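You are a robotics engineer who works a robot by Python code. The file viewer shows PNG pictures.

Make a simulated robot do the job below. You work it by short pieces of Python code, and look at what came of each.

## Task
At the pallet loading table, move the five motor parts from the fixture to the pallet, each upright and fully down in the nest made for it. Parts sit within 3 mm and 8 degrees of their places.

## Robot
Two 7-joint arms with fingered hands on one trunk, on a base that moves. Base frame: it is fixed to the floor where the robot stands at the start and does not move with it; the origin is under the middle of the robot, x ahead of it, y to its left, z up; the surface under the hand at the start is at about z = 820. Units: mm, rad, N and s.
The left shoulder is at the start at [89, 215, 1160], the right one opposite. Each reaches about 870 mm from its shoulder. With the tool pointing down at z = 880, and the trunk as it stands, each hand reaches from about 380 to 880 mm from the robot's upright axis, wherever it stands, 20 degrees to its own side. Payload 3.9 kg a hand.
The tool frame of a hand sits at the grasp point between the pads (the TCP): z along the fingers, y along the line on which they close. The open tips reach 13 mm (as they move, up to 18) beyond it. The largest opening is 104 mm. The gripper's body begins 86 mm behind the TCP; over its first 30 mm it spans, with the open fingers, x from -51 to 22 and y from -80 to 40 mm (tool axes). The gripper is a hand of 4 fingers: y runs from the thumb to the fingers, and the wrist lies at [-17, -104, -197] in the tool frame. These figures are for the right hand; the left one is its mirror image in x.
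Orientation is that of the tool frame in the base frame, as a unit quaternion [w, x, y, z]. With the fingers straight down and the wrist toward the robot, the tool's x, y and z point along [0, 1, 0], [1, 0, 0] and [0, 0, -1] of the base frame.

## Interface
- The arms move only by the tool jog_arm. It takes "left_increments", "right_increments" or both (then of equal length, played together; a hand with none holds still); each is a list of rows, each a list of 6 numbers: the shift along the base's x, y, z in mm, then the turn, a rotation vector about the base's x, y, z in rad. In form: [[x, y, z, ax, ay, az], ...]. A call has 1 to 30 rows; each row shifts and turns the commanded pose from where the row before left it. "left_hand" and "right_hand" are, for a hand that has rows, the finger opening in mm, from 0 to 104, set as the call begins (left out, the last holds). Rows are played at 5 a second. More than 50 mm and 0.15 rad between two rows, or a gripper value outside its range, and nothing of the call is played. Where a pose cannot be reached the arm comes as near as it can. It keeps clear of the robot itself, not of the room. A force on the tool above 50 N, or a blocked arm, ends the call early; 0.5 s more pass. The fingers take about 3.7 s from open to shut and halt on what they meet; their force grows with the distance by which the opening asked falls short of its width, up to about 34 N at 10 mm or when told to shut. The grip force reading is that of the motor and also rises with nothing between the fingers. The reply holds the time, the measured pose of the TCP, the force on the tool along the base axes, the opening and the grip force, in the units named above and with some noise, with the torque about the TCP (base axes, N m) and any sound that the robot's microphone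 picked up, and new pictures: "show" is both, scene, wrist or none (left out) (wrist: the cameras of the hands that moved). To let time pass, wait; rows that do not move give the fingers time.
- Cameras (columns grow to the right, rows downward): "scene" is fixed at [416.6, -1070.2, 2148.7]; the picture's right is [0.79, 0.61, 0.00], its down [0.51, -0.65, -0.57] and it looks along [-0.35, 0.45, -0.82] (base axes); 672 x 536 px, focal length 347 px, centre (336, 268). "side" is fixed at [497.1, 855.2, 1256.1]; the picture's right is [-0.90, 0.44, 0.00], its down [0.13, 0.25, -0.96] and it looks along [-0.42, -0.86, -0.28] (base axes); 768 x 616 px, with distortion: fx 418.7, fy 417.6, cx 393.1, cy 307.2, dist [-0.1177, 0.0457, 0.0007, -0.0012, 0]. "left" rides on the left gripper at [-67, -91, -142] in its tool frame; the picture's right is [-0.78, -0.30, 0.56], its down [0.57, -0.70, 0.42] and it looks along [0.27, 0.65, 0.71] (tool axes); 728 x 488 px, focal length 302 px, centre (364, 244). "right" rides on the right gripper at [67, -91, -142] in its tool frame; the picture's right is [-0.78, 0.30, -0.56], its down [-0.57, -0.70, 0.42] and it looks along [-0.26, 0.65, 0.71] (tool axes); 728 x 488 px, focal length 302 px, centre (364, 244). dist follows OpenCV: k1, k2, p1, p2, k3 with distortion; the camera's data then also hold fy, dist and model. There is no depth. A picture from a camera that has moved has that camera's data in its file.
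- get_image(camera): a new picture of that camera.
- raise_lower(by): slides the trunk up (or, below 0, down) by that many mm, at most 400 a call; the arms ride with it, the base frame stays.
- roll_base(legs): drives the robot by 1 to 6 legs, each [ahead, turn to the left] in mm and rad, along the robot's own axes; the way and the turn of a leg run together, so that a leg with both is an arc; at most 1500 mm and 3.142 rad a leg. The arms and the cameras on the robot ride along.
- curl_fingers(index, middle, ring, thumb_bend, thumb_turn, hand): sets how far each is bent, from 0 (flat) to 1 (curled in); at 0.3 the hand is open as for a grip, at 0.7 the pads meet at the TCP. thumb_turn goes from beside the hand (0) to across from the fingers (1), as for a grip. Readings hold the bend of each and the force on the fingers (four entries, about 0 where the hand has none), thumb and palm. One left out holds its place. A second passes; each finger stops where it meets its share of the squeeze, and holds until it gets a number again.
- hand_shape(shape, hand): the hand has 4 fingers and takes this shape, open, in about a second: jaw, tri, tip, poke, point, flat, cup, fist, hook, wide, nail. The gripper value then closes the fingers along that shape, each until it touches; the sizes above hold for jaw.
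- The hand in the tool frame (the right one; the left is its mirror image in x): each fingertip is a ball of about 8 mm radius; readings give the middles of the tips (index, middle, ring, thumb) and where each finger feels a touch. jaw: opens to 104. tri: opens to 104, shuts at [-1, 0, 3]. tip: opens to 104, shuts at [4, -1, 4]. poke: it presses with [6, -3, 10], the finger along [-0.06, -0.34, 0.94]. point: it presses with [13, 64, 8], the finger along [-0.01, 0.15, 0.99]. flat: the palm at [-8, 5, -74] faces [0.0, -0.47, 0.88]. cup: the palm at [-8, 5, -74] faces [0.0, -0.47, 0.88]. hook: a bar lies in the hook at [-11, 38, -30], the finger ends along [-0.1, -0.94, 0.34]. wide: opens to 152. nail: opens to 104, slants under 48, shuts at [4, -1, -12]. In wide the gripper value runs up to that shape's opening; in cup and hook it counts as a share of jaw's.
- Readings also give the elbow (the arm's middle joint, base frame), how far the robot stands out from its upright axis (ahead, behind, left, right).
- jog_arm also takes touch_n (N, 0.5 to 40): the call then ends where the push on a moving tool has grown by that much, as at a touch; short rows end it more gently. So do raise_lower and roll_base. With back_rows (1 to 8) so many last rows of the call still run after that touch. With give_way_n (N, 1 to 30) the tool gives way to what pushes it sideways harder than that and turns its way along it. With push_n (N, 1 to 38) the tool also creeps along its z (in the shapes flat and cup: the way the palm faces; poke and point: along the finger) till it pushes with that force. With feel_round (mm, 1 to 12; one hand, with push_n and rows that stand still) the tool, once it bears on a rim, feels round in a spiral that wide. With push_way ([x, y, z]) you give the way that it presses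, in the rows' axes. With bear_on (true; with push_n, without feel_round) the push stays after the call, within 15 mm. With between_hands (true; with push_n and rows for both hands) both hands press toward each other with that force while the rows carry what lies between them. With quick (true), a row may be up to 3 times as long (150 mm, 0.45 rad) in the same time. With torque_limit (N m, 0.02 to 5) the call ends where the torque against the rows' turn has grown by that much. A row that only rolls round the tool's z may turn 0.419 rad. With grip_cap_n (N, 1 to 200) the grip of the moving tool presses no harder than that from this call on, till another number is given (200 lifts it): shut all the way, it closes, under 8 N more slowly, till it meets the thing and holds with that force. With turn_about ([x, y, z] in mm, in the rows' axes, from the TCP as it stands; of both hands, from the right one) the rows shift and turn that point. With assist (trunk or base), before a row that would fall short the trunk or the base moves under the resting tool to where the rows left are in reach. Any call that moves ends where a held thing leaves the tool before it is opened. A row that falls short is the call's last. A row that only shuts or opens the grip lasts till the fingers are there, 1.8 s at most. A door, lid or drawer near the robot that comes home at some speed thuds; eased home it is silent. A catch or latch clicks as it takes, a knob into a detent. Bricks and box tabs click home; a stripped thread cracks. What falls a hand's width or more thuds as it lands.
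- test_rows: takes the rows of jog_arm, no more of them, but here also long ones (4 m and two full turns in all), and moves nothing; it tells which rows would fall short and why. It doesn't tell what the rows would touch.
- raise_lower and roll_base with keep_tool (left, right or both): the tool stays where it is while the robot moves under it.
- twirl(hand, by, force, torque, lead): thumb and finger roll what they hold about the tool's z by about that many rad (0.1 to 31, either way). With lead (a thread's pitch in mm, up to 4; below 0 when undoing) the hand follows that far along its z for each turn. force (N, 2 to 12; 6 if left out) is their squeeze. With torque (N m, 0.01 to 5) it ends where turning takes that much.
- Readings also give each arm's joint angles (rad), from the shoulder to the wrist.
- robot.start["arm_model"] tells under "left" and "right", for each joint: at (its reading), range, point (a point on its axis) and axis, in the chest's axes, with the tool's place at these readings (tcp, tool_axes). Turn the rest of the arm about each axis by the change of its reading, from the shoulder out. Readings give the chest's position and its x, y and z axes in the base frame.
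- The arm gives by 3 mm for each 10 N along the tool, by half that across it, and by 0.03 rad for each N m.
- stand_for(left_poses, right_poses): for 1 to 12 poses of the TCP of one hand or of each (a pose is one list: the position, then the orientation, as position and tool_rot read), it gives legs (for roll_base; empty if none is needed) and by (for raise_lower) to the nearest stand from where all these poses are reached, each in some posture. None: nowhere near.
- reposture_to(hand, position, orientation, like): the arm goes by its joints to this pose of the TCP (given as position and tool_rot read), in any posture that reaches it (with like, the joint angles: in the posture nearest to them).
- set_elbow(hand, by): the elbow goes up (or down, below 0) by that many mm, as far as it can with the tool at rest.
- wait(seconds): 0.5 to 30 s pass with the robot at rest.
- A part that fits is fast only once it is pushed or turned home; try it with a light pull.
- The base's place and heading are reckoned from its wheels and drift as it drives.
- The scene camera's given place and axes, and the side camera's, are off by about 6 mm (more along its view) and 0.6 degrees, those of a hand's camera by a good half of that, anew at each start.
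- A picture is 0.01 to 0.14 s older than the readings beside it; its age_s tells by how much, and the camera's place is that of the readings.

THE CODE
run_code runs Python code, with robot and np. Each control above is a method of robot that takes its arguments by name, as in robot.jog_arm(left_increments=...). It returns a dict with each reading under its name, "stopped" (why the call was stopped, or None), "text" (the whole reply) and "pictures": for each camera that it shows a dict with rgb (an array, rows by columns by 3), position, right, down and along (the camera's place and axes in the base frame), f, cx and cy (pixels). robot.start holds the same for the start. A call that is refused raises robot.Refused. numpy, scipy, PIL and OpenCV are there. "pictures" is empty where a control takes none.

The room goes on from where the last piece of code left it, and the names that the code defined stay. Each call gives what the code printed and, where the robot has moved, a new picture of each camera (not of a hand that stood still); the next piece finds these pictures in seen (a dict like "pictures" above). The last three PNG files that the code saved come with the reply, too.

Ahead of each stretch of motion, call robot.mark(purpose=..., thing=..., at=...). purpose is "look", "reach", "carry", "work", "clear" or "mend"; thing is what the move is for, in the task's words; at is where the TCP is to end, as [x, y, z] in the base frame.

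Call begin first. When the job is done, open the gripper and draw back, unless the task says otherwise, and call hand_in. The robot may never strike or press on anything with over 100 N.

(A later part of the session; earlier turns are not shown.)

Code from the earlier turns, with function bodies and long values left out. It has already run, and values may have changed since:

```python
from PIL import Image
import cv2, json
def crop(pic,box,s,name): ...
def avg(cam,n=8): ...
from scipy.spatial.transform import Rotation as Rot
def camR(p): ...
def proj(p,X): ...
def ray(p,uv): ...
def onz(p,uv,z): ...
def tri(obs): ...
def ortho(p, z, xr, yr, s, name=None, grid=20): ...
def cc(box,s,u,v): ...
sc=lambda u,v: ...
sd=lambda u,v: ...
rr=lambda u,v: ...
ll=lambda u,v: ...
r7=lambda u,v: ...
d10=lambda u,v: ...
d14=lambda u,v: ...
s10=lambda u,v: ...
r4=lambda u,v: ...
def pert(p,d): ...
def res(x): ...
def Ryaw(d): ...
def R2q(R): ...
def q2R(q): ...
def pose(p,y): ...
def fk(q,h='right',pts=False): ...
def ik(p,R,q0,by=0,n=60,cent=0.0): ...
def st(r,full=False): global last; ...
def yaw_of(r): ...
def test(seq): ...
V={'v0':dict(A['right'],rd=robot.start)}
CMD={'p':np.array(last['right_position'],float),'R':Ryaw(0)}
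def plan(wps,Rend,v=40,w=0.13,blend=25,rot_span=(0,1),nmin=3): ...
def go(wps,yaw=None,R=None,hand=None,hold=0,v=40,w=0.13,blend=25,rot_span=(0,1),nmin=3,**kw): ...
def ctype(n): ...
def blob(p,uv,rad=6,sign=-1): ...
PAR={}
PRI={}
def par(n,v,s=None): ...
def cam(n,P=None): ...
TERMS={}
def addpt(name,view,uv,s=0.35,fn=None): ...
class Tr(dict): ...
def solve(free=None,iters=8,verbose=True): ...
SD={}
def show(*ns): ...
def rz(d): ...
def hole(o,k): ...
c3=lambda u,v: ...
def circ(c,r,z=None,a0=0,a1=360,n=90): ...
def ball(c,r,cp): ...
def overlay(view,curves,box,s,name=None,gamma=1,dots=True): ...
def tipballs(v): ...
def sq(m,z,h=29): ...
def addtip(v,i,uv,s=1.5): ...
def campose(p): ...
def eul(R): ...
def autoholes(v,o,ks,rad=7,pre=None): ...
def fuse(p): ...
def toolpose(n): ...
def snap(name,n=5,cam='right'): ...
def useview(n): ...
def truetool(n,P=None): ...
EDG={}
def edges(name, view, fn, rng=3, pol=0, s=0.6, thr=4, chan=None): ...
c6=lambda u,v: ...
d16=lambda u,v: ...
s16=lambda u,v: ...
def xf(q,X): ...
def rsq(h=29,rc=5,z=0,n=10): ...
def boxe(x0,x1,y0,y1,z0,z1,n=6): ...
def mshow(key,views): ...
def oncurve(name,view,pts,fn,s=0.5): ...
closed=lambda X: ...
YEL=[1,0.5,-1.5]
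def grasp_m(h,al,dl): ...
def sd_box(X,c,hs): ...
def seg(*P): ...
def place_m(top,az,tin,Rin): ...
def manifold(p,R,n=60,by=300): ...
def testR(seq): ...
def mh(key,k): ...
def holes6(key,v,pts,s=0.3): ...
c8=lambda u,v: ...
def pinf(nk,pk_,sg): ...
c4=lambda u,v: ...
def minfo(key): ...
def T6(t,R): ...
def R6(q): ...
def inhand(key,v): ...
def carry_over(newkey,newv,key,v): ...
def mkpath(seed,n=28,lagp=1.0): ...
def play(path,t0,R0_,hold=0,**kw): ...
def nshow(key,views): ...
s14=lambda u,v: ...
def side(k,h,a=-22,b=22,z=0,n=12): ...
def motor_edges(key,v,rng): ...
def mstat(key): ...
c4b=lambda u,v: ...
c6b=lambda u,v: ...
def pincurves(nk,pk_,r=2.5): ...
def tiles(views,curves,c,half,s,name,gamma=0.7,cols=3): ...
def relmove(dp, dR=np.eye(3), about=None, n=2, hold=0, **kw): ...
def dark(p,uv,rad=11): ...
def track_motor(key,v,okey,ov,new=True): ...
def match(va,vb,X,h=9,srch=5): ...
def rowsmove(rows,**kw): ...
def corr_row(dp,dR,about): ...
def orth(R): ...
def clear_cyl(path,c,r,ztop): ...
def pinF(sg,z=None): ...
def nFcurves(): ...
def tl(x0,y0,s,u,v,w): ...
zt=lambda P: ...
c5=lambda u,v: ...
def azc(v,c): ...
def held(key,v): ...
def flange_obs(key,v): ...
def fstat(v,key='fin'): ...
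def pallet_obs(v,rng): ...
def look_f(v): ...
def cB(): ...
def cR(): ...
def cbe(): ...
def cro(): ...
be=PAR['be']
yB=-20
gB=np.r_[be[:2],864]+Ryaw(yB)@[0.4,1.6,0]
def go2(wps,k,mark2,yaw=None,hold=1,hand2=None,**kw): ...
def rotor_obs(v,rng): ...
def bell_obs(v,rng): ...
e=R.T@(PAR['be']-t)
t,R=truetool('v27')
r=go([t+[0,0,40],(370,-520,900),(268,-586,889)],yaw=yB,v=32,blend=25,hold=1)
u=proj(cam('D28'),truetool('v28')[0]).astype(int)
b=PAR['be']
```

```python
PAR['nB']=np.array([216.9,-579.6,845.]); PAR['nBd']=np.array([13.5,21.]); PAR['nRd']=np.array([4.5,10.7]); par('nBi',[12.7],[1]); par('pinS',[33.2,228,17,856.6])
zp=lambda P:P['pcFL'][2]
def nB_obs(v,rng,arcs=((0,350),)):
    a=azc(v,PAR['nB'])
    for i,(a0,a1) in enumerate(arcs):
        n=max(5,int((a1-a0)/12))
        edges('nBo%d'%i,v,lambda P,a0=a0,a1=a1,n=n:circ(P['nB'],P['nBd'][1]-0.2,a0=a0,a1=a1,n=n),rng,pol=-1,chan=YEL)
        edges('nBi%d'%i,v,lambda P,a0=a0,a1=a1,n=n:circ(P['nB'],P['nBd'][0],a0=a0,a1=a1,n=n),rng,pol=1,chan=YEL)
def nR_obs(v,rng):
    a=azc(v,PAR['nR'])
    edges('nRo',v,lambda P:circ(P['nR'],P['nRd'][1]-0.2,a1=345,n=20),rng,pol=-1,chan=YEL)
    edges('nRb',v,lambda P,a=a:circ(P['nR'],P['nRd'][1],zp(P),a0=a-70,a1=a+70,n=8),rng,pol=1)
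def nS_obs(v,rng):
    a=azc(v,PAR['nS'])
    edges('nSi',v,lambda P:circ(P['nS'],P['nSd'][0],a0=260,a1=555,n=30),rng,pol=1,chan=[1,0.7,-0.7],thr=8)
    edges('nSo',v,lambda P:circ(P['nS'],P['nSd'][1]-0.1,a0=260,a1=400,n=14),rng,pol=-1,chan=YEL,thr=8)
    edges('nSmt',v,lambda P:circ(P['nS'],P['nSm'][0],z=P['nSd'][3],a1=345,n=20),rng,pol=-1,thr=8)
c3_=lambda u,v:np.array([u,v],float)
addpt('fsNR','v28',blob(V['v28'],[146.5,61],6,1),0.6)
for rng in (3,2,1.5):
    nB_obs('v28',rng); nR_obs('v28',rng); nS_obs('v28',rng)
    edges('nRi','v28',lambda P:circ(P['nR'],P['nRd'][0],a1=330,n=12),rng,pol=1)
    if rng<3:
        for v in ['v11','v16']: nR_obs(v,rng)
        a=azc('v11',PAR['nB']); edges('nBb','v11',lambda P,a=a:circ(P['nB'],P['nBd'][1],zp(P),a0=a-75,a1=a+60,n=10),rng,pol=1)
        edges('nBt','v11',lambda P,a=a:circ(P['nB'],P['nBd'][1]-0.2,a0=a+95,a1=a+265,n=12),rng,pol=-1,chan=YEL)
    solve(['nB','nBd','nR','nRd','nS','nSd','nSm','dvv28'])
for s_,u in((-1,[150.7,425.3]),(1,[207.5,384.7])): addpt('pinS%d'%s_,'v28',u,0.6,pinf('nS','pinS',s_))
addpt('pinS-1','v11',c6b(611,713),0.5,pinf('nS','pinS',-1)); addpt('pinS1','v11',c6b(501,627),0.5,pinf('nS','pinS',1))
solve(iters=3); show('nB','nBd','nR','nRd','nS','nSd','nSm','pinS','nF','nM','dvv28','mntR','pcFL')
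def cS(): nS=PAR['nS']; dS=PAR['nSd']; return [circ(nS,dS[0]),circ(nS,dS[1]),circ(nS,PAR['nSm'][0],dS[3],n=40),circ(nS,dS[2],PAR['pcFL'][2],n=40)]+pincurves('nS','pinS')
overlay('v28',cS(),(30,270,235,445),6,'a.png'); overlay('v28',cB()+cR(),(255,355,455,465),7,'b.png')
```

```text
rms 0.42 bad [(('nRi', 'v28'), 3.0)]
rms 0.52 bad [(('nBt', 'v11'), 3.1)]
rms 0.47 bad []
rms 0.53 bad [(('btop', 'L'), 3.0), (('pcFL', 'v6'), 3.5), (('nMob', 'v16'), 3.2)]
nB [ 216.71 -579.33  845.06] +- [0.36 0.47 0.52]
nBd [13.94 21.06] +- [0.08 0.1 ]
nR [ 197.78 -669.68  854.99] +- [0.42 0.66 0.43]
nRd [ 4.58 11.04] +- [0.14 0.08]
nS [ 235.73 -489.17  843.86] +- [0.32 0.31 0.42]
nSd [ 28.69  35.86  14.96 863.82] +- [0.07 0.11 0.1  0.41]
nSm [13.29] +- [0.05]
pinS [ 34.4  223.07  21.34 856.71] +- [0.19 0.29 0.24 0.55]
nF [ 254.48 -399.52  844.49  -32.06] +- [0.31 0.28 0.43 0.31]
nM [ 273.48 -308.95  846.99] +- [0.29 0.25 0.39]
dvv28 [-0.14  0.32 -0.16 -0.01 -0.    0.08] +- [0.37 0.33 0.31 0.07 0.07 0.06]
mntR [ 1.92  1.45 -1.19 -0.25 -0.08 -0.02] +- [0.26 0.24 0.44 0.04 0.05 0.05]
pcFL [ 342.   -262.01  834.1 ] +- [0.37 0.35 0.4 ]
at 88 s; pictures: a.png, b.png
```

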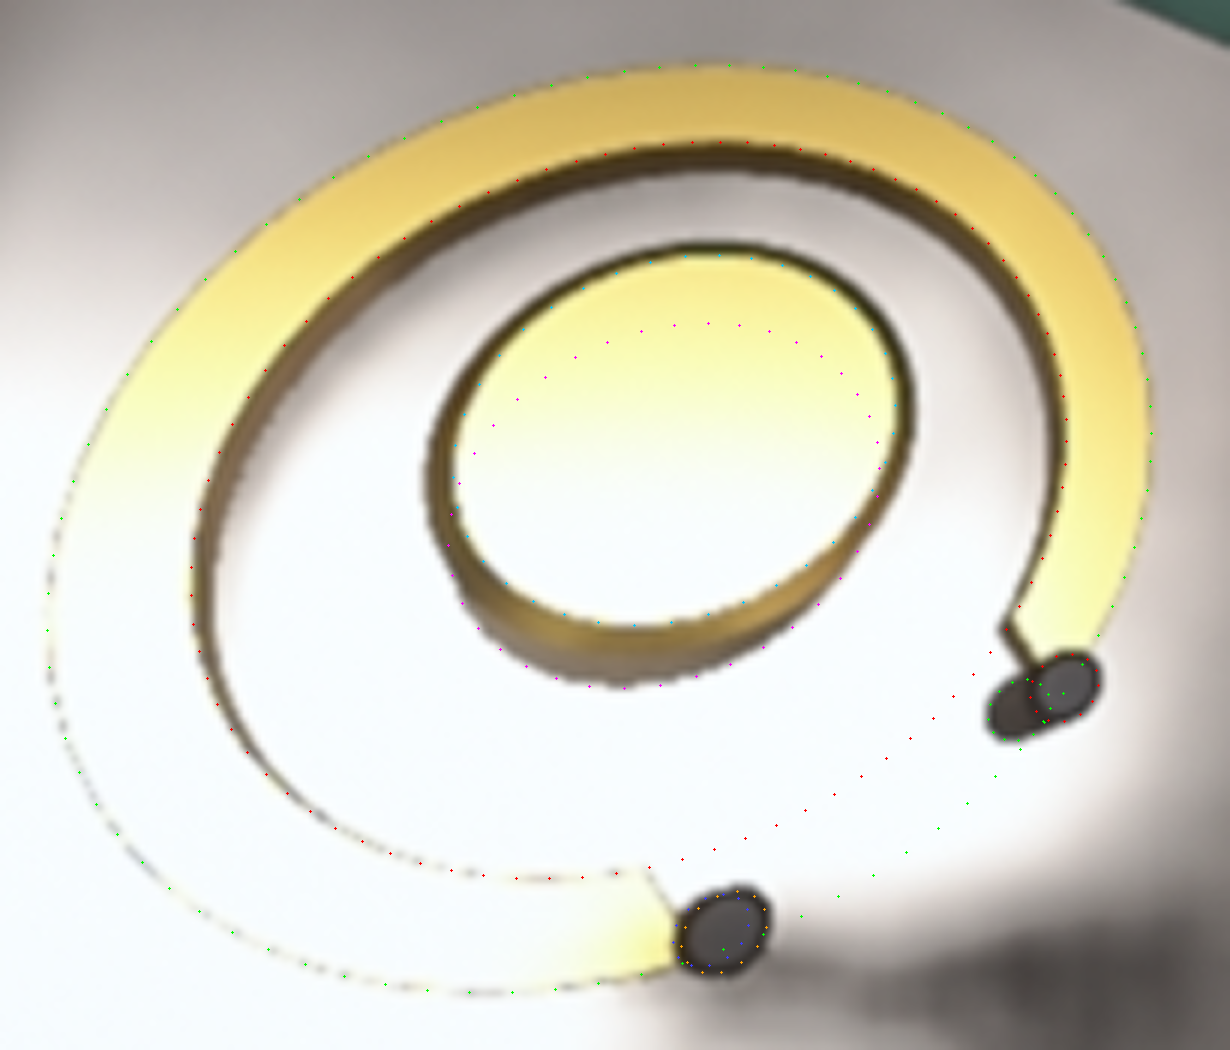

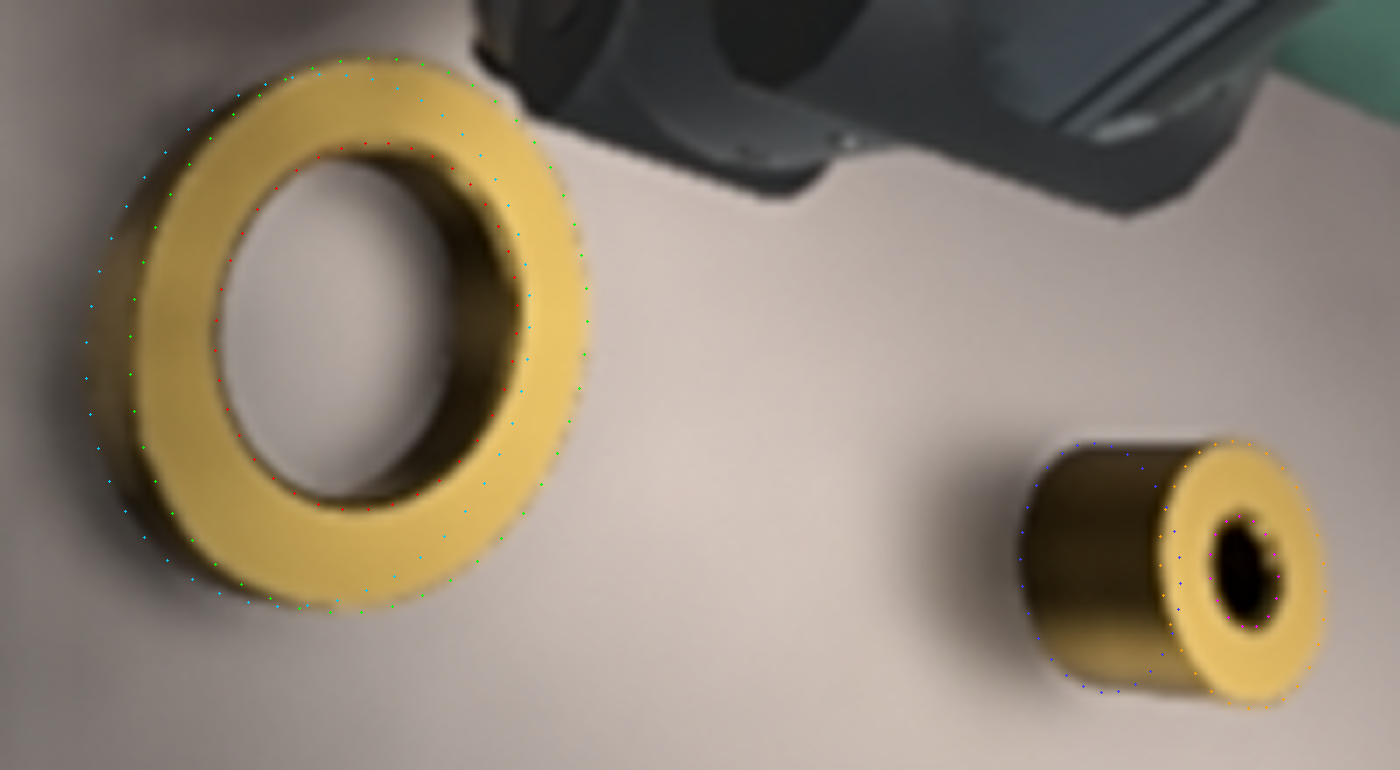

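```python
par('bdim',[24.5,24.3,-14.3,-18,12.3,-9],[0.5,0.3,1,1,0.5,1])
def bell_full(name,v,H,rng,arcs):
    c=lambda P,r_,z,a:H(P,circ([0,0,z],r_,a0=a[0],a1=a[1],n=max(4,int((a[1]-a[0])/8))))
    if 'ro' in arcs: edges(name+'ro',v,lambda P:c(P,P['ber'][0],0,arcs['ro']),rng,pol=0,thr=3)
    if 'rn' in arcs: edges(name+'rn',v,lambda P:c(P,P['ber'][0]-0.2,0,arcs['rn']),rng,pol=-1,thr=3)
    if 'ri' in arcs: edges(name+'ri',v,lambda P:c(P,P['bdim'][0],0,arcs['ri']),rng,pol=1,thr=2.5)
    if 'fl' in arcs: edges(name+'fl',v,lambda P:c(P,P['bdim'][1],P['bdim'][2],arcs['fl']),rng,pol=0,thr=2.5)
    if 'wb' in arcs: edges(name+'wb',v,lambda P:c(P,28,P['bdim'][3],arcs['wb']),rng,pol=0,thr=3)
    if 'bb' in arcs: edges(name+'bb',v,lambda P:c(P,P['bdim'][4],P['bdim'][2],arcs['bb']),rng,pol=1,thr=3)
Hbe=lambda P,X:np.asarray(X)+P['be']
for rng in(2,1.5):
    for v in['v19','v17','v3']:
        a=azc(v,PAR['be']); bell_full('beF',v,Hbe,rng,{'ri':(a-70,a+70),'fl':(a+120,a+240),'wb':(a-60,a+60),'bb':(a-60,a+60)})
    solve(['bdim'])
show('bdim')
t,R=truetool('v27'); e0=R.T@(PAR['be']-t)+[0,2,0]
Rflip=np.diag([1.,-1,-1])
def heldc(key,v):   # round part: position + two tilts in tool frame; local x = tool x, local z up
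    def f(P,X): t,R=truetool(v,P); q=P[key]; return (np.asarray(X,float)@(Rot.from_rotvec([q[3],q[4],0]).as_matrix()@Rflip).T+q[:3])@R.T+t
    return f
ARC={'ro':(-140,-48),'rn':(-35,70),'ri':(-35,75),'fl':(-120,-60),'wb':(-25,80),'bb':(0,110)}
for key,v in(('bin27','v27'),('bin','v28')):
    PAR[key]=np.r_[e0,0,0]; PRI[key]=(np.r_[e0,0,0],np.array([3,3,1,0.03,0.03]))
    for rng in(3,2,1.5):
        arcs=dict(ARC)
        if v=='v27': arcs['wb']=(-25,10)
        bell_full(key,v,heldc(key,v),rng,arcs); solve([key])
    print(PAR[key][:3],np.degrees(PAR[key][3:]),SD[key][:3],np.degrees(SD[key][3:]))
def bcurves(key,v):
    H=heldc(key,v); d=PAR['bdim']; return [H(PAR,circ([0,0,z],r_,n=50)) for r_,z in[(28.1,0),(d[0],0),(d[1],d[2]),(28,d[3]),(d[4],d[2])]]
def withedges(v,curves,box,s,name=None,gamma=0.7):
    im=overlay(v,curves,box,s,gamma=gamma)
    for (n_,v_),e in EDG.items():
        if v_==v and (n_,v_) in TERMS:
            for u in (e-box[:2])*s: cv2.circle(im,(int(u[0]),int(u[1])),2,(255,255,0),-1)
    if name: Image.fromarray(im).save(name)
    return im
Image.fromarray(np.hstack([withedges(v,bcurves(k,v),(300,240,405,350),7) for k,v in(('bin27','v27'),('bin','v28'))])).save('c.png')
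```

```text
rms 0.5 bad []
rms 0.46 bad []
bdim [ 24.73  24.41 -15.14 -18.5   12.5   -9.  ] +- [0.04 0.18 0.27 0.15 0.13 1.  ]
rms 1.26 bad [(('bin27ro', 'v27'), 4.2), (('bin27fl', 'v27'), 3.7)]
rms 0.84 bad [(('bin27fl', 'v27'), 3.0)]
rms 0.8 bad []
[-0.89  0.76 -5.44] [-0.33  0.61] [0.2  0.4  0.63] [0.35 0.45]
rms 1.19 bad [(('binri', 'v28'), 5.5), (('binfl', 'v28'), 4.5)]
rms 0.74 bad [(('binri', 'v28'), 3.1)]
rms 0.71 bad []
[-1.01  0.89 -4.89] [-0.57  0.91] [0.17 0.34 0.55] [0.34 0.39]
at 88 s; pictures: c.png
```

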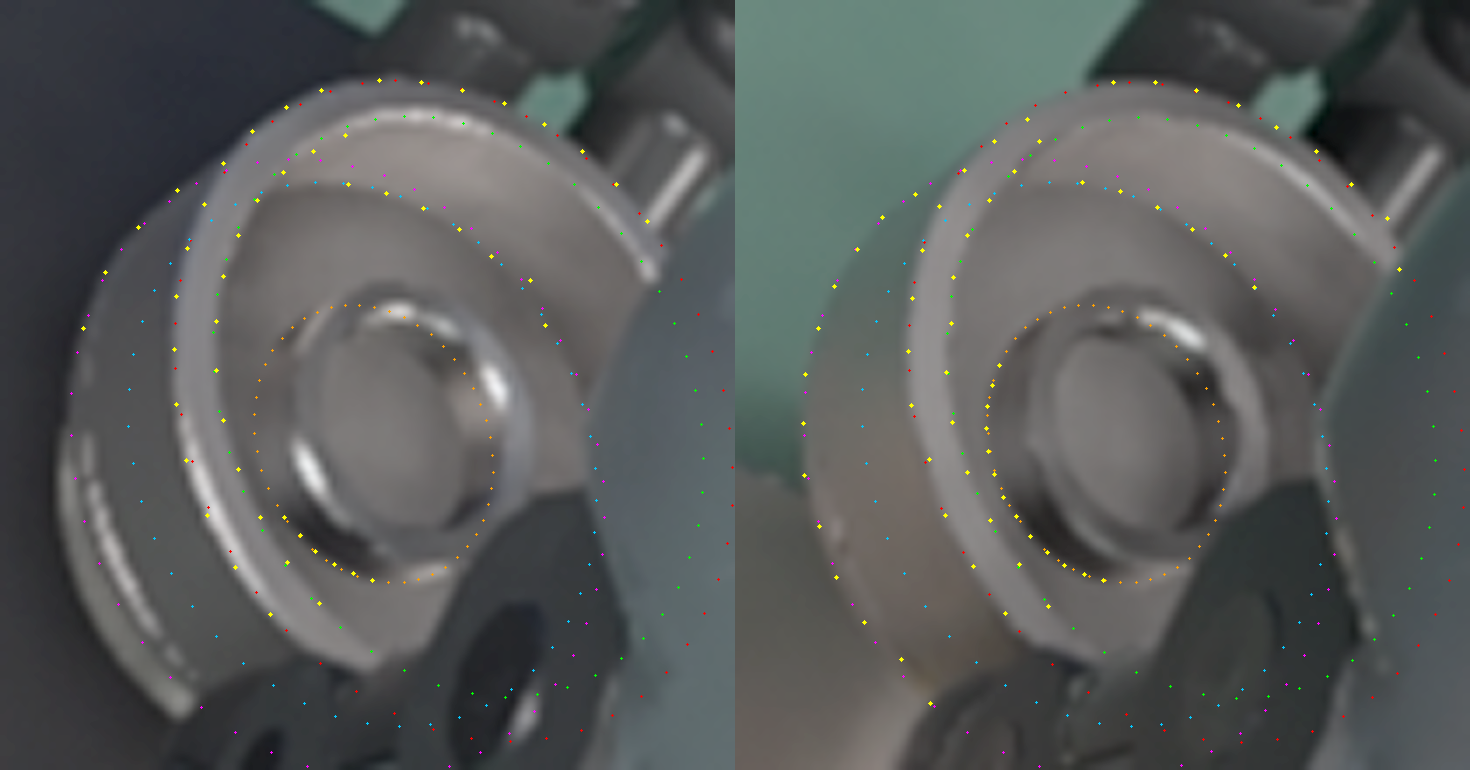

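```python
PRI['bin']=(np.r_[e0,0,0],np.array([3,3,0.25,0.007,0.007])); solve(['bin']); print(PAR['bin'])
t,R=truetool('v28'); CMD['p']=t.copy(); CMD['R']=R
hub=R.T@(heldc('bin','v28')(PAR,[0,0,-27])-t); print(hub)
pB=np.r_[PAR['nB'][:2],PAR['nB'][2]+5]-Ryaw(yB)@hub
r=go([pB+[6,-1,10],pB],yaw=yB,v=16,blend=10,hold=2)
def look_b(v):
    snap(v); useview(v)
    for rng in(4,2,1.5):
        nS_obs(v,rng); a=azc(v,PAR['nS']); edges('nSmb',v,lambda P,a=a:circ(P['nS'],P['nSd'][2],z=zp(P),a0=a-50,a1=a+50,n=10),rng,pol=1)
        solve(['dv'+v],verbose=rng<2)
    key='bin'+v; PAR[key]=PAR['bin'].copy(); PRI[key]=(PAR['bin'].copy(),np.array([1,1,0.3,0.01,0.01]))
    for rng in(2,1.5): bell_full(key,v,heldc(key,v),rng,ARC); solve([key],verbose=rng<2)
    show('dv'+v); H=heldc(key,v); c=H(PAR,[0,0,-27]); print('hub',c,'off',c[:2]-PAR['nB'][:2],'tilt',np.degrees((H(PAR,[0,0,-26])-c)[:2]),'wall bottom',H(PAR,[0,0,-19])[2],PAR[key][:3])
    withedges(v,cS()+cB()+cR()+bcurves(key,v),(60,200,480,470),3,'a.png'); return c
c=look_b('v29')
```

```text
rms 0.73 bad []
[-0.91  0.79 -5.16 -0.    0.01]
[-0.71  0.91 21.84]
rows 7 target [ 216.11 -578.35  871.89]
t 89.3 stop None 
 pos [214.6, -577.0, 871.4] yaw,ry,rx [-19.95  -0.03   0.16] F [-0.9, 0.3, -0.3] T [0.03, -0.04, 0.02] 
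 w 47.8 gf 10.0 ff [4.0, 5.6, 0.1, 0.1, 9.5, 0.0] tips [[10.3, 31.9, 4.2], [-10.4, 32.5, 3.9], [-29.9, -5.2, -64.4], [0.0, -32.8, 3.2]] 
 q [-0.829, 0.915, -0.113, 1.52, 0.051, -0.038, 1.028] elbow [-102.0, -433.2, 1312.9] chest [0.2, -0.3, 1434.1]
 extra {'right_mean force': [0.06, 0.11, -1.31], 'right_touch': [[7.9, 26.8, 4.0], [-8.7, 27.0, 3.6], None, [-0.1, -27.5, 2.8]], "right joints allow a turn about the tool's z of": [3.665, -5.236]}
rms 0.52 bad []
rms 0.7 bad []
dvv29 [-0.25 -0.49  0.14  0.07  0.02  0.02] +- [0.26 0.25 0.26 0.08 0.07 0.08]
hub [ 216.07 -577.54  849.18] off [-0.65  1.79] tilt [-0.79 -0.52] wall bottom 857.183507103391 [-0.95  0.71 -5.09]
at 89 s; pictures: scene, right, side, a.png
```

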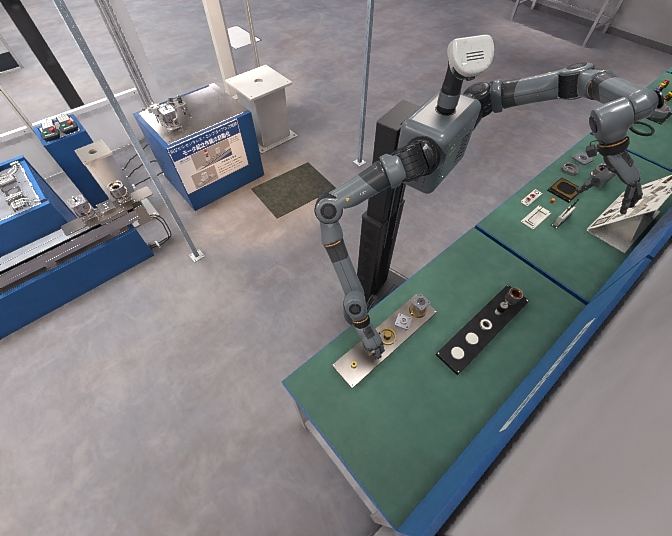

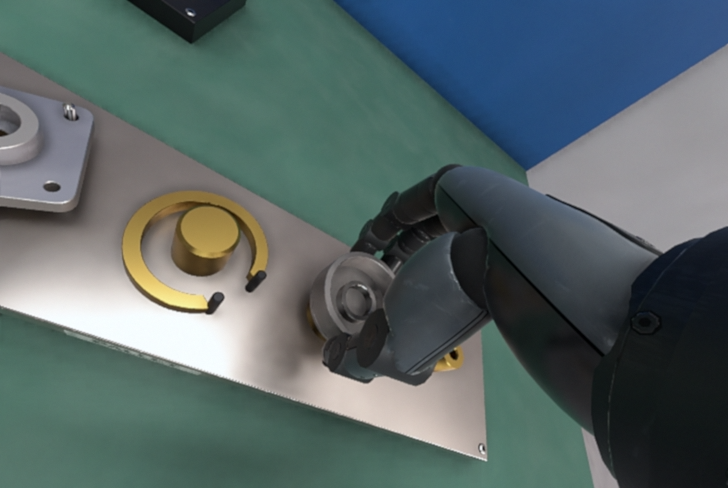

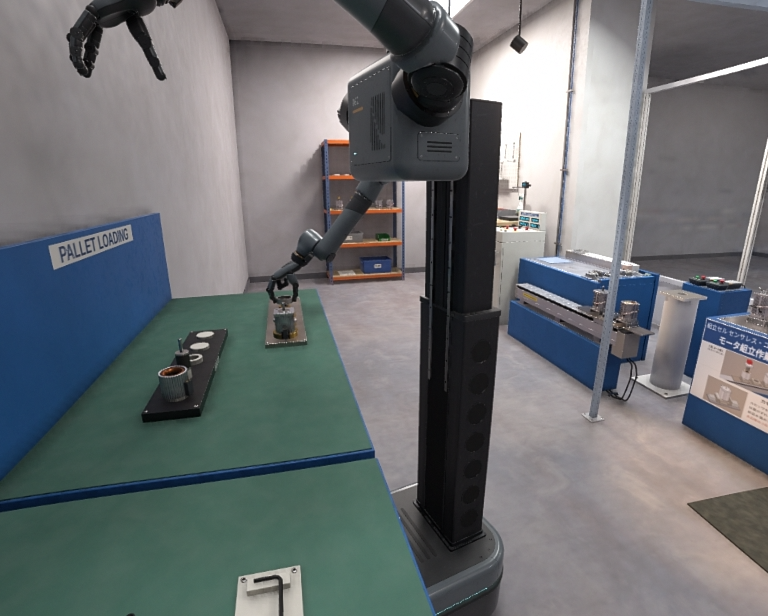

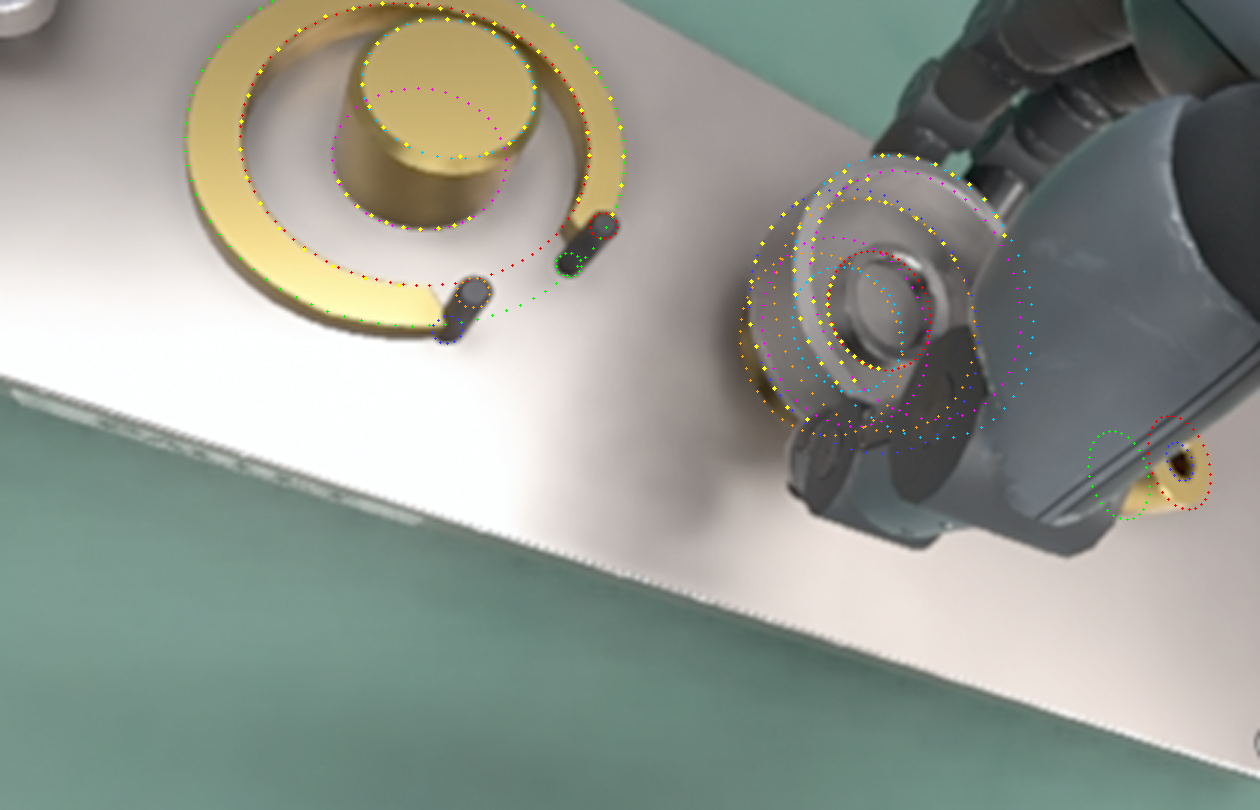

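```python
r=rowsmove([[0.5,-1.1,-0.5,0,0,0],[0.25,-0.6,-1,0,0,0]]+[[0,0,-1.5,0,0,0]]*7+[[0,0,-1,0,0,0]]*3+[[0]*6],touch_n=3.5)
c=look_b('v30')
```

```text
t 92.4 stop stopped in row 13 (right hand): the force on the tool changed by as much as was asked; the commanded pose now lies on the row's line, as far along as the tool got 
 pos [216.6, -578.8, 857.7] yaw,ry,rx [-20.04  -0.04  -0.25] F [-0.5, 0.9, 2.3] T [0.02, 0.07, 0.02] 
 w 48.0 gf 10.0 ff [3.8, 5.7, 0.1, 0.0, 9.7, 0.1] tips [[10.3, 31.9, 4.2], [-10.4, 32.5, 3.9], [-29.4, -3.9, -64.3], [0.0, -32.8, 3.2]] 
 q [-0.785, 0.892, -0.134, 1.466, 0.049, -0.028, 1.009] elbow [-95.1, -427.0, 1301.9] chest [0.6, 0.3, 1432.7]
 extra {'right_touch': [[7.4, 27.2, 3.7], [-8.3, 27.6, 4.5], None, [0.2, -27.4, 3.3]], "right joints allow a turn about the tool's z of": [3.665, -5.236], 'stopped in row 13 (right hand)': "the force on the tool changed by as much as was asked; the commanded pose now lies on the row's line, as far along as the tool got"}
rms 0.56 bad []
rms 0.49 bad []
dvv30 [ 0.39  0.41 -0.05 -0.01  0.05 -0.01] +- [0.24 0.23 0.24 0.08 0.07 0.08]
hub [ 216.96 -579.98  836.8 ] off [ 0.24 -0.64] tilt [-0.17 -0.55] wall bottom 844.8037836703222 [-0.91  1.06 -5.23]
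at 92 s; pictures: scene, right, side, a.png
```

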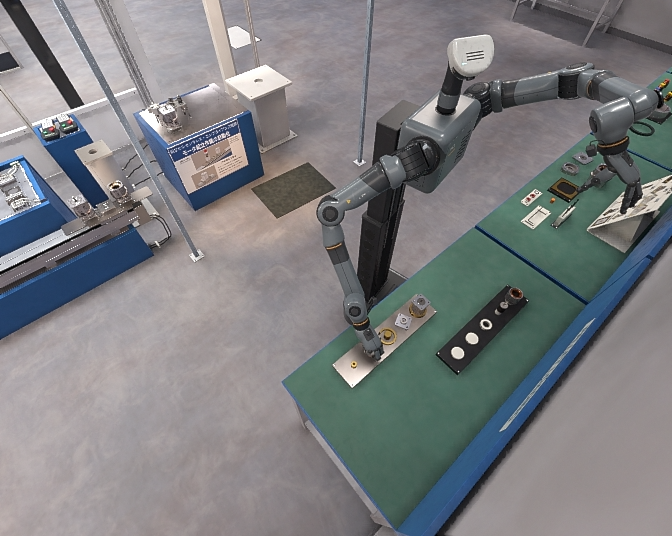

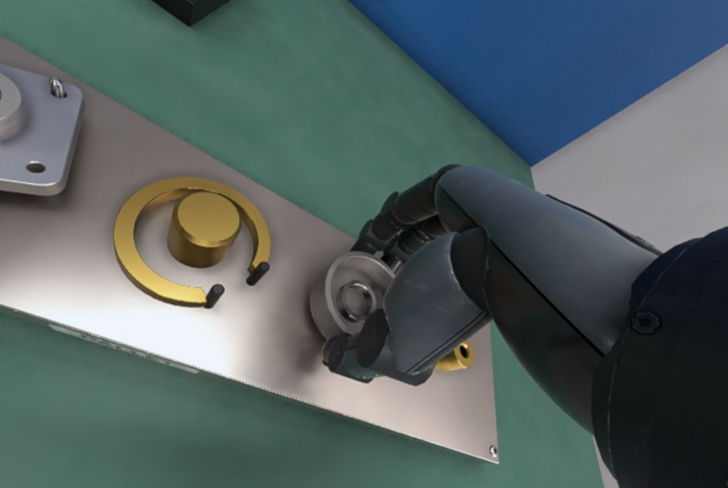

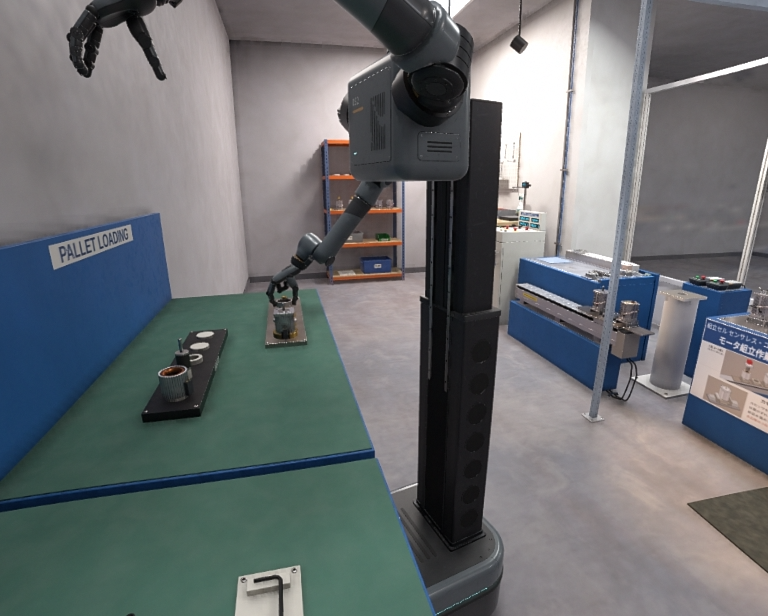

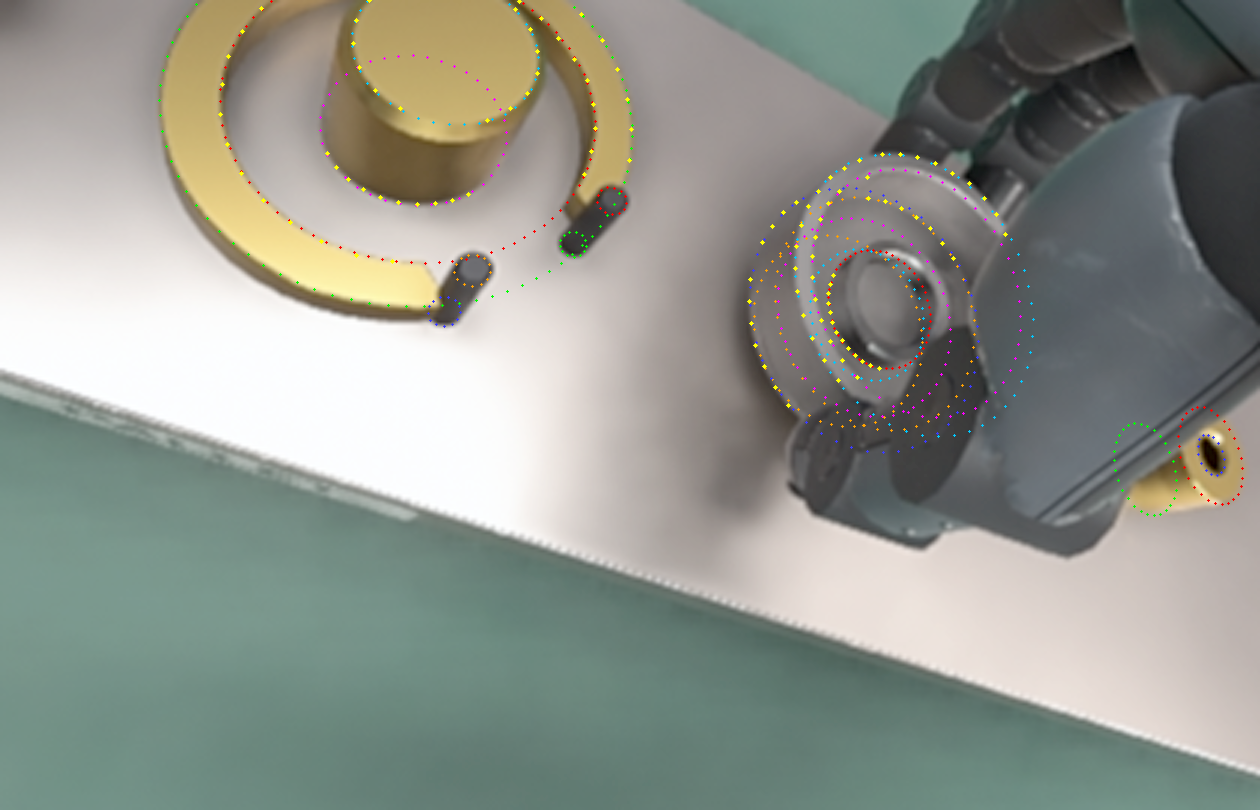

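```python
ro=PAR['ro']; yR=-20; gR=np.r_[ro[:2],891]+Ryaw(yR)@[0.7,0.2,0]
t,R=truetool('v30')
test([(t+[0,0,45],yB),((380,-470,925),yR),(gR+[0,0,65],yR),(gR,yR),(gR+[0,0,45],yR),((250,-675,925),yR),((198,-670,915),yR),((198,-670,880),yR)])
robot.mark(purpose='clear',thing='end bell',at=(t+[15,8,50]).round().tolist())
r=rowsmove([[0]*6],right_hand=72)
snap('v31'); useview('v31'); CMD['p']=t.copy(); CMD['R']=R
r=go2([t+[0,0,50],(380,-470,935),gR+[-15,-30,72],gR+[0,0,62],gR+[0,0,35]],4,dict(purpose='reach',thing='rotor',at=gR.round().tolist()),yaw=yR,hand2=54,v=45,blend=20)
snap('v32'); useview('v32'); print(list(V)[-2:])
par('stt',PAR['stop']); 
overlay('v32',cro()+[circ(PAR['stt'],28),circ(PAR['stt'],28,847.6)],(90,100,430,420),4,'a.png',0.7)
Image.fromarray(V[list(V)[-2]]['rgb']).save('b.png')
```

```text
every row is in reach
t 93.7 stop None 
 pos [216.9, -579.5, 858.3] yaw,ry,rx [-19.95  -0.04  -0.25] F [-0.1, -0.9, -1.2] T [-0.02, -0.02, 0.01] 
 w 72.5 gf 0.0 ff [0.1, 0.0, 0.1, 0.0, 0.0, 0.0] tips [[10.9, 42.4, 4.0], [-10.7, 43.0, 4.5], [-29.4, -7.2, -56.1], [-0.1, -45.0, 3.3]] 
 q [-0.784, 0.888, -0.134, 1.464, 0.047, -0.026, 1.005] elbow [-96.6, -429.4, 1301.5] chest [0.8, -0.1, 1432.7]
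 extra {'right_mean force': [-0.26, 0.13, 0.86], "right joints allow a turn about the tool's z of": [3.665, -5.236]}
t 95.0 stop None 
 pos [259.4, -549.8, 916.6] yaw,ry,rx [-19.95   0.06  -0.32] F [-0.2, 0.1, 0.3] T [0.01, 0.01, -0.03] 
 w 72.7 gf 0.1 ff [0.0, 0.1, 0.0, 0.0, 0.0, 0.1] tips [[10.9, 42.4, 4.0], [-10.7, 43.0, 4.5], [-29.6, -7.5, -53.5], [-0.1, -45.0, 3.3]] 
 q [-0.876, 1.004, -0.073, 1.738, 0.07, -0.216, 1.089] elbow [-98.1, -450.4, 1337.5] chest [2.3, -0.2, 1434.2]
 extra {"right joints allow a turn about the tool's z of": [3.84, -5.411]}
t 98.6 stop None 
 pos [551.3, -113.9, 923.1] yaw,ry,rx [-19.95   0.03  -0.16] F [0.0, -0.6, -0.8] T [0.03, 0.02, 0.05] 
 w 53.8 gf 0.0 ff [0.1, 0.0, 0.0, 0.0, 0.0, 0.0] tips [[9.6, 34.0, 3.7], [-10.9, 34.6, 3.5], [-29.6, -7.5, -53.5], [-0.3, -36.2, 3.6]] 
 q [0.243, 0.314, -0.801, 1.468, -0.236, -1.185, 1.307] elbow [163.0, -288.0, 1167.4] chest [-0.8, 0.2, 1434.4]
 extra {"right joints allow a turn about the tool's z of": [1.745, -2.793]}
['w51', 'v32']
at 99 s; pictures: scene, right, side, a.png, b.png
```

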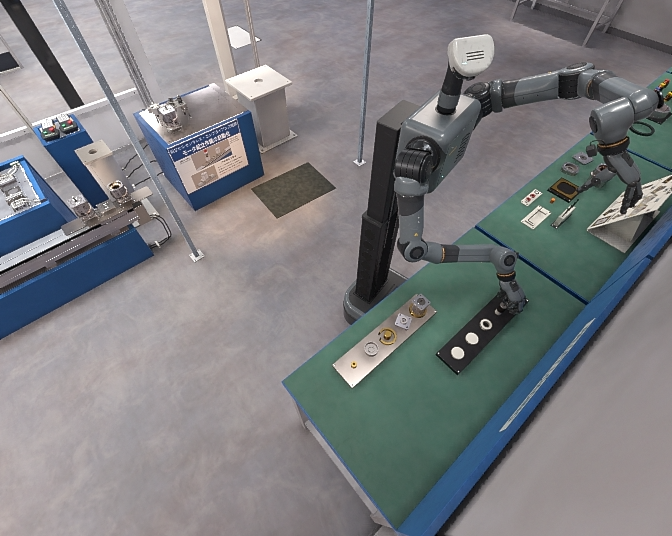

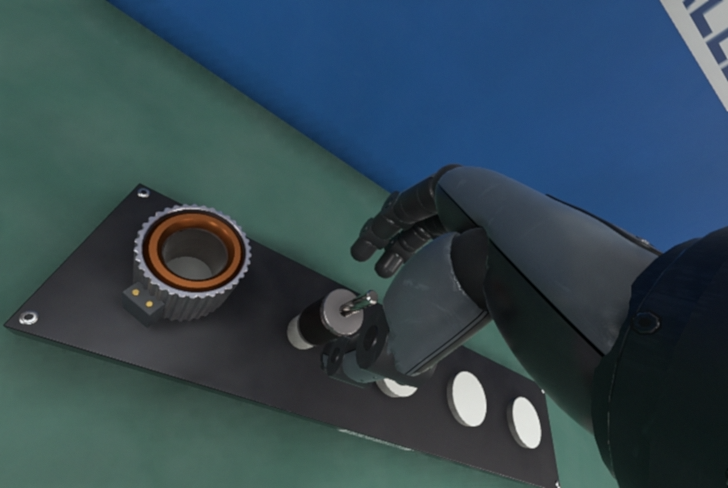

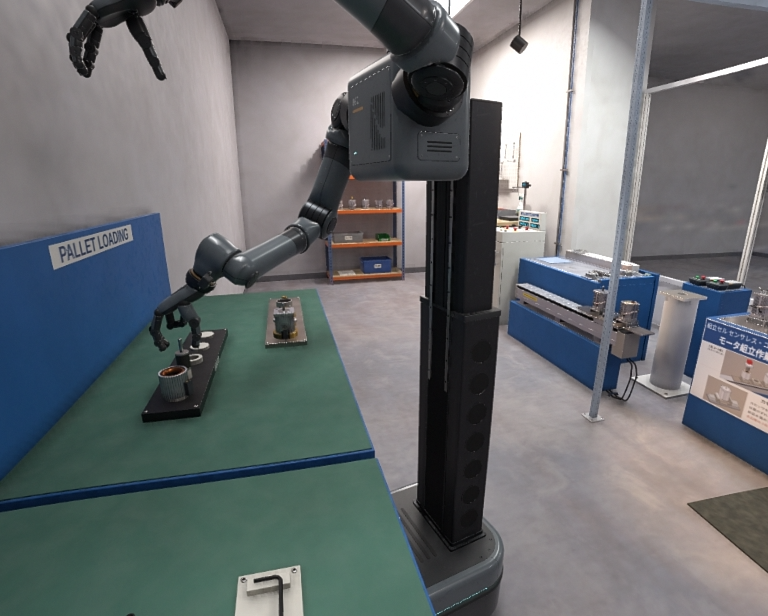

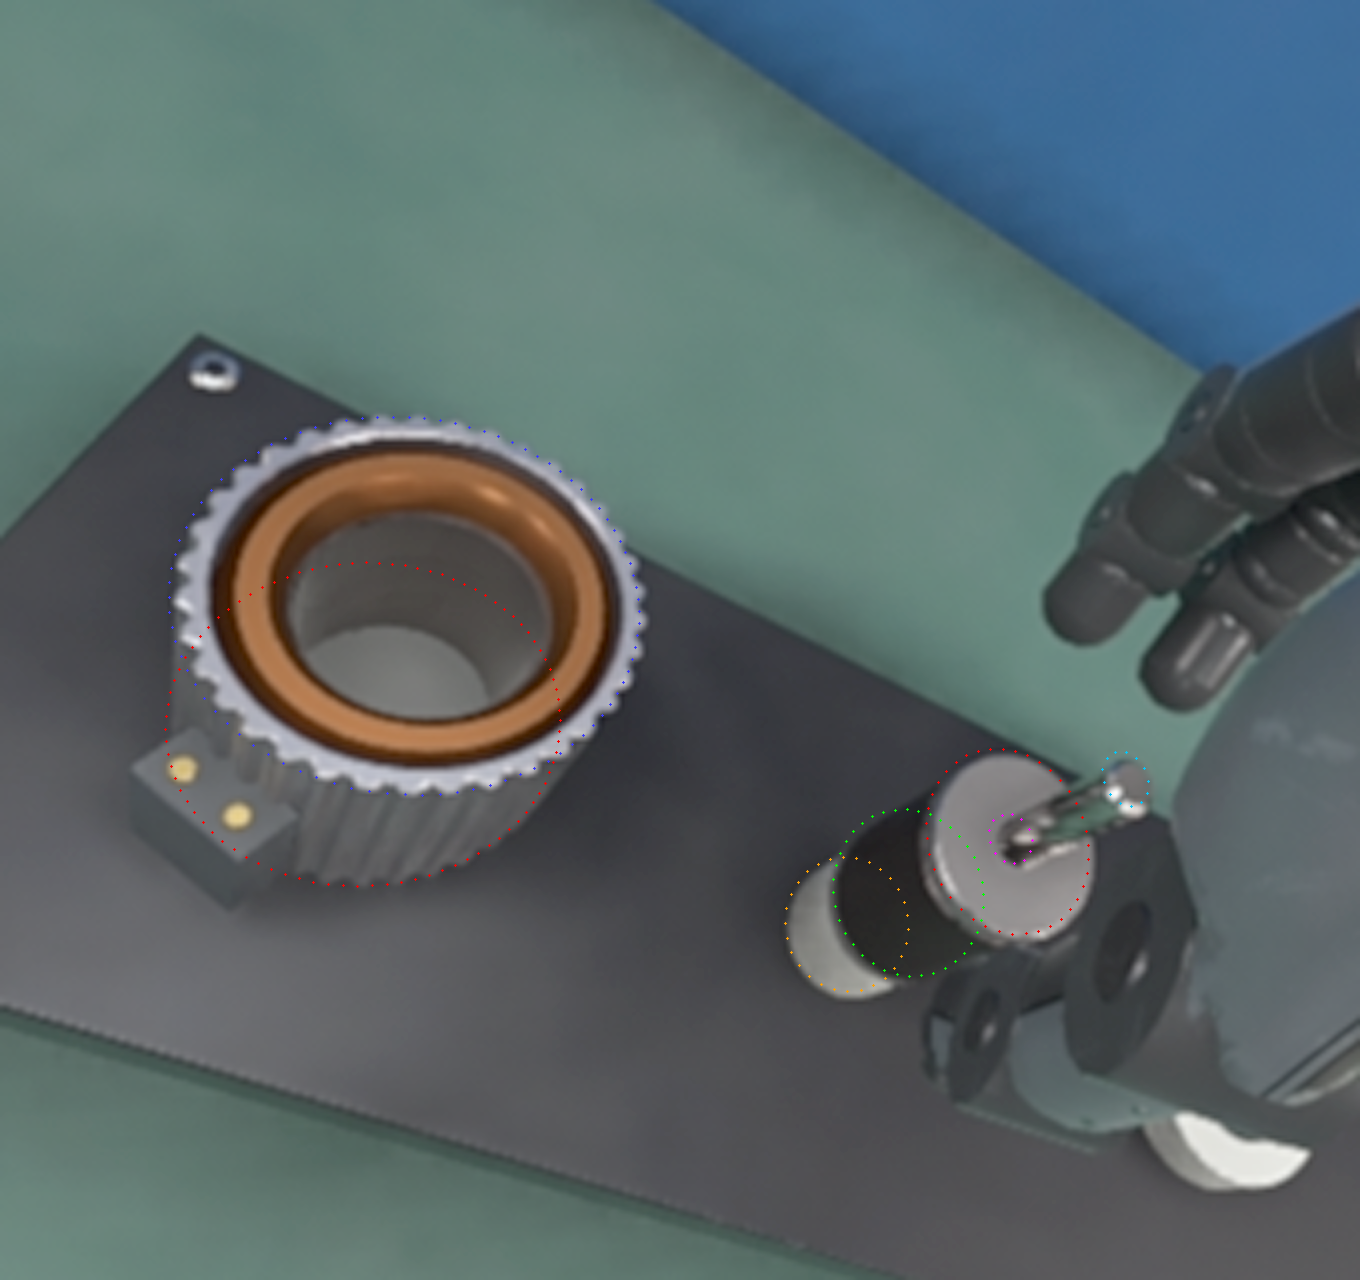

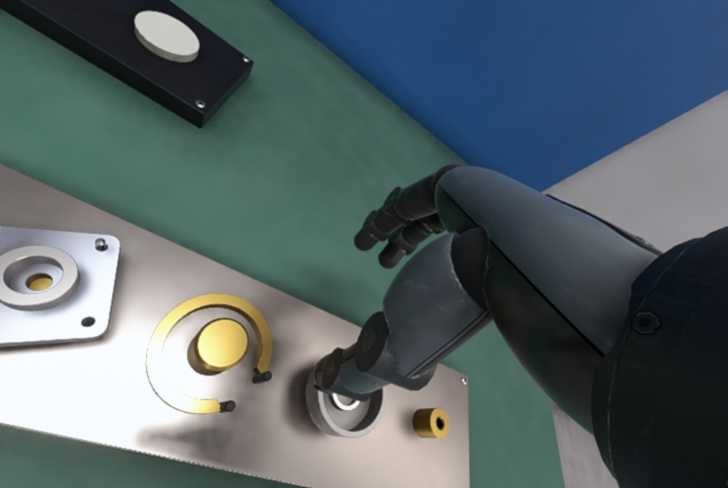

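```python
c4c=lambda u,v:cc((90,100),4,u,v)
par('str',[24.5],[1])
def stator_obs(v,rng,arc=None):
    a=azc(v,PAR['stt']); a0,a1=arc or (a-175,a+175)
    edges('sti',v,lambda P:circ(P['stt'],P['str'][0],a0=a0,a1=a1,n=int((a1-a0)/10)),rng,pol=1,thr=8)
addpt('fsFL','v32',c4c(214,368),0.6); addpt('fcFL','v32',c4c(199,331),0.6); addpt('rosh','v32',c4c(1128,786),0.5,lambda P:np.r_[P['ro'][:2],P['rod'][2]])
for rng in(2.5,1.5):
    for v in['v32','L','v25','v26']: stator_obs(v,rng)
    rotor_obs('v32',rng); edges('rot','v32',lambda P:circ(P['ro'],P['rot_r'][0],a0=-100,a1=160,n=24),rng,pol=-1,thr=8)
    solve(['stt','str','dvv32','ro','rot_r'])
useview('w51')
for rng in(3,1.5): nS_obs('w51',rng); nR_obs('w51',rng); solve(['dvw51'])
solve(iters=2); show('stt','str','ro','dvv32','nR')
ro=PAR['ro']; gR=np.r_[ro[:2],895]+Ryaw(yR)@[0.7,0.2,0]
CMD['p'],CMD['R']=truetool('v32')
r=go([gR],yaw=yR,v=14,hold=1)
snap('v33'); useview('v33')
for rng in(3,1.5): stator_obs('v33',rng); edges('rot','v33',lambda P:circ(P['ro'],P['rot_r'][0],a0=-60,a1=150,n=20),rng,pol=-1,thr=8); solve(['dvv33'])
t,R=truetool('v33'); e=R.T@(PAR['ro']-t); print('rotor in tool',e,eul(R))
if np.abs(e-[-0.7,-0.2,-8]).max()<2.5 and not r['stopped']:
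    d=R@((e-[-0.7,-0.2,-8])*[1,1,0])
    r=rowsmove([np.r_[d,0,0,0]]+[[0]*6]*7,right_hand=15,grip_cap_n=11)
    snap('v34'); useview('v34'); overlay('v34',cro(),(290,220,430,380),7,'a.png',0.6)
```

```text
rms 0.46 bad []
rms 0.46 bad []
rms 0.36 bad []
rms 0.37 bad []
rms 0.53 bad [(('btop', 'L'), 3.1), (('pcFL', 'v6'), 3.4), (('nMob', 'v16'), 3.2)]
stt [567.93 -22.89 896.82] +- [0.41 0.41 0.49]
str [24.76] +- [0.09]
ro [ 549.39 -113.02  902.63] +- [0.32 0.31 0.38]
dvv32 [-0.51 -0.61 -0.1   0.03 -0.07 -0.03] +- [0.33 0.33 0.42 0.08 0.07 0.07]
nR [ 197.89 -669.53  855.01] +- [0.35 0.54 0.37]
rows 4 target [ 549.82 -112.43  895.  ]
t 99.6 stop None 
 pos [548.2, -112.3, 895.8] yaw,ry,rx [-19.95   0.08   0.51] F [-0.1, 0.0, 0.1] T [-0.01, 0.01, 0.01] 
 w 53.8 gf 0.1 ff [0.0, 0.0, 0.0, 0.0, 0.0, 0.0] tips [[9.6, 34.0, 3.7], [-10.9, 34.6, 3.5], [-29.6, -7.5, -53.5], [-0.3, -36.2, 3.6]] 
 q [0.237, 0.295, -0.815, 1.377, -0.26, -1.105, 1.349] elbow [166.6, -282.2, 1167.3] chest [-1.0, -0.1, 1434.4]
 extra {"right joints allow a turn about the tool's z of": [1.571, -1.222]}
rms 1.1 bad [(('rot', 'v33'), 5.1)]
rms 0.6 bad []
rotor in tool [-0.75  0.94 -7.54] [-19.91   0.04   0.42]
t 101.8 stop None 
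 pos [549.8, -112.1, 894.8] yaw,ry,rx [-19.95   0.08   0.51] F [0.9, 0.4, 0.4] T [0.02, 0.0, -0.03] 
 w 22.2 gf 11.0 ff [5.5, 5.0, 0.0, 0.1, 10.1, 0.1] tips [[8.0, 17.1, 3.6], [-10.9, 17.1, 3.8], [-30.4, -5.0, -64.8], [0.2, -21.1, 3.0]] 
 q [0.241, 0.295, -0.813, 1.372, -0.258, -1.103, 1.349] elbow [161.7, -283.6, 1163.1] chest [-0.7, -0.1, 1434.4]
 extra {'right_mean force': [-0.23, -0.15, 0.18], 'right_touch': [[6.2, 12.6, 3.6], [-9.1, 11.4, 3.3], None, [-0.4, -15.6, 3.0]], "right joints allow a turn about the tool's z of": [1.571, -1.222]}
at 102 s; pictures: scene, right, side, a.png
```

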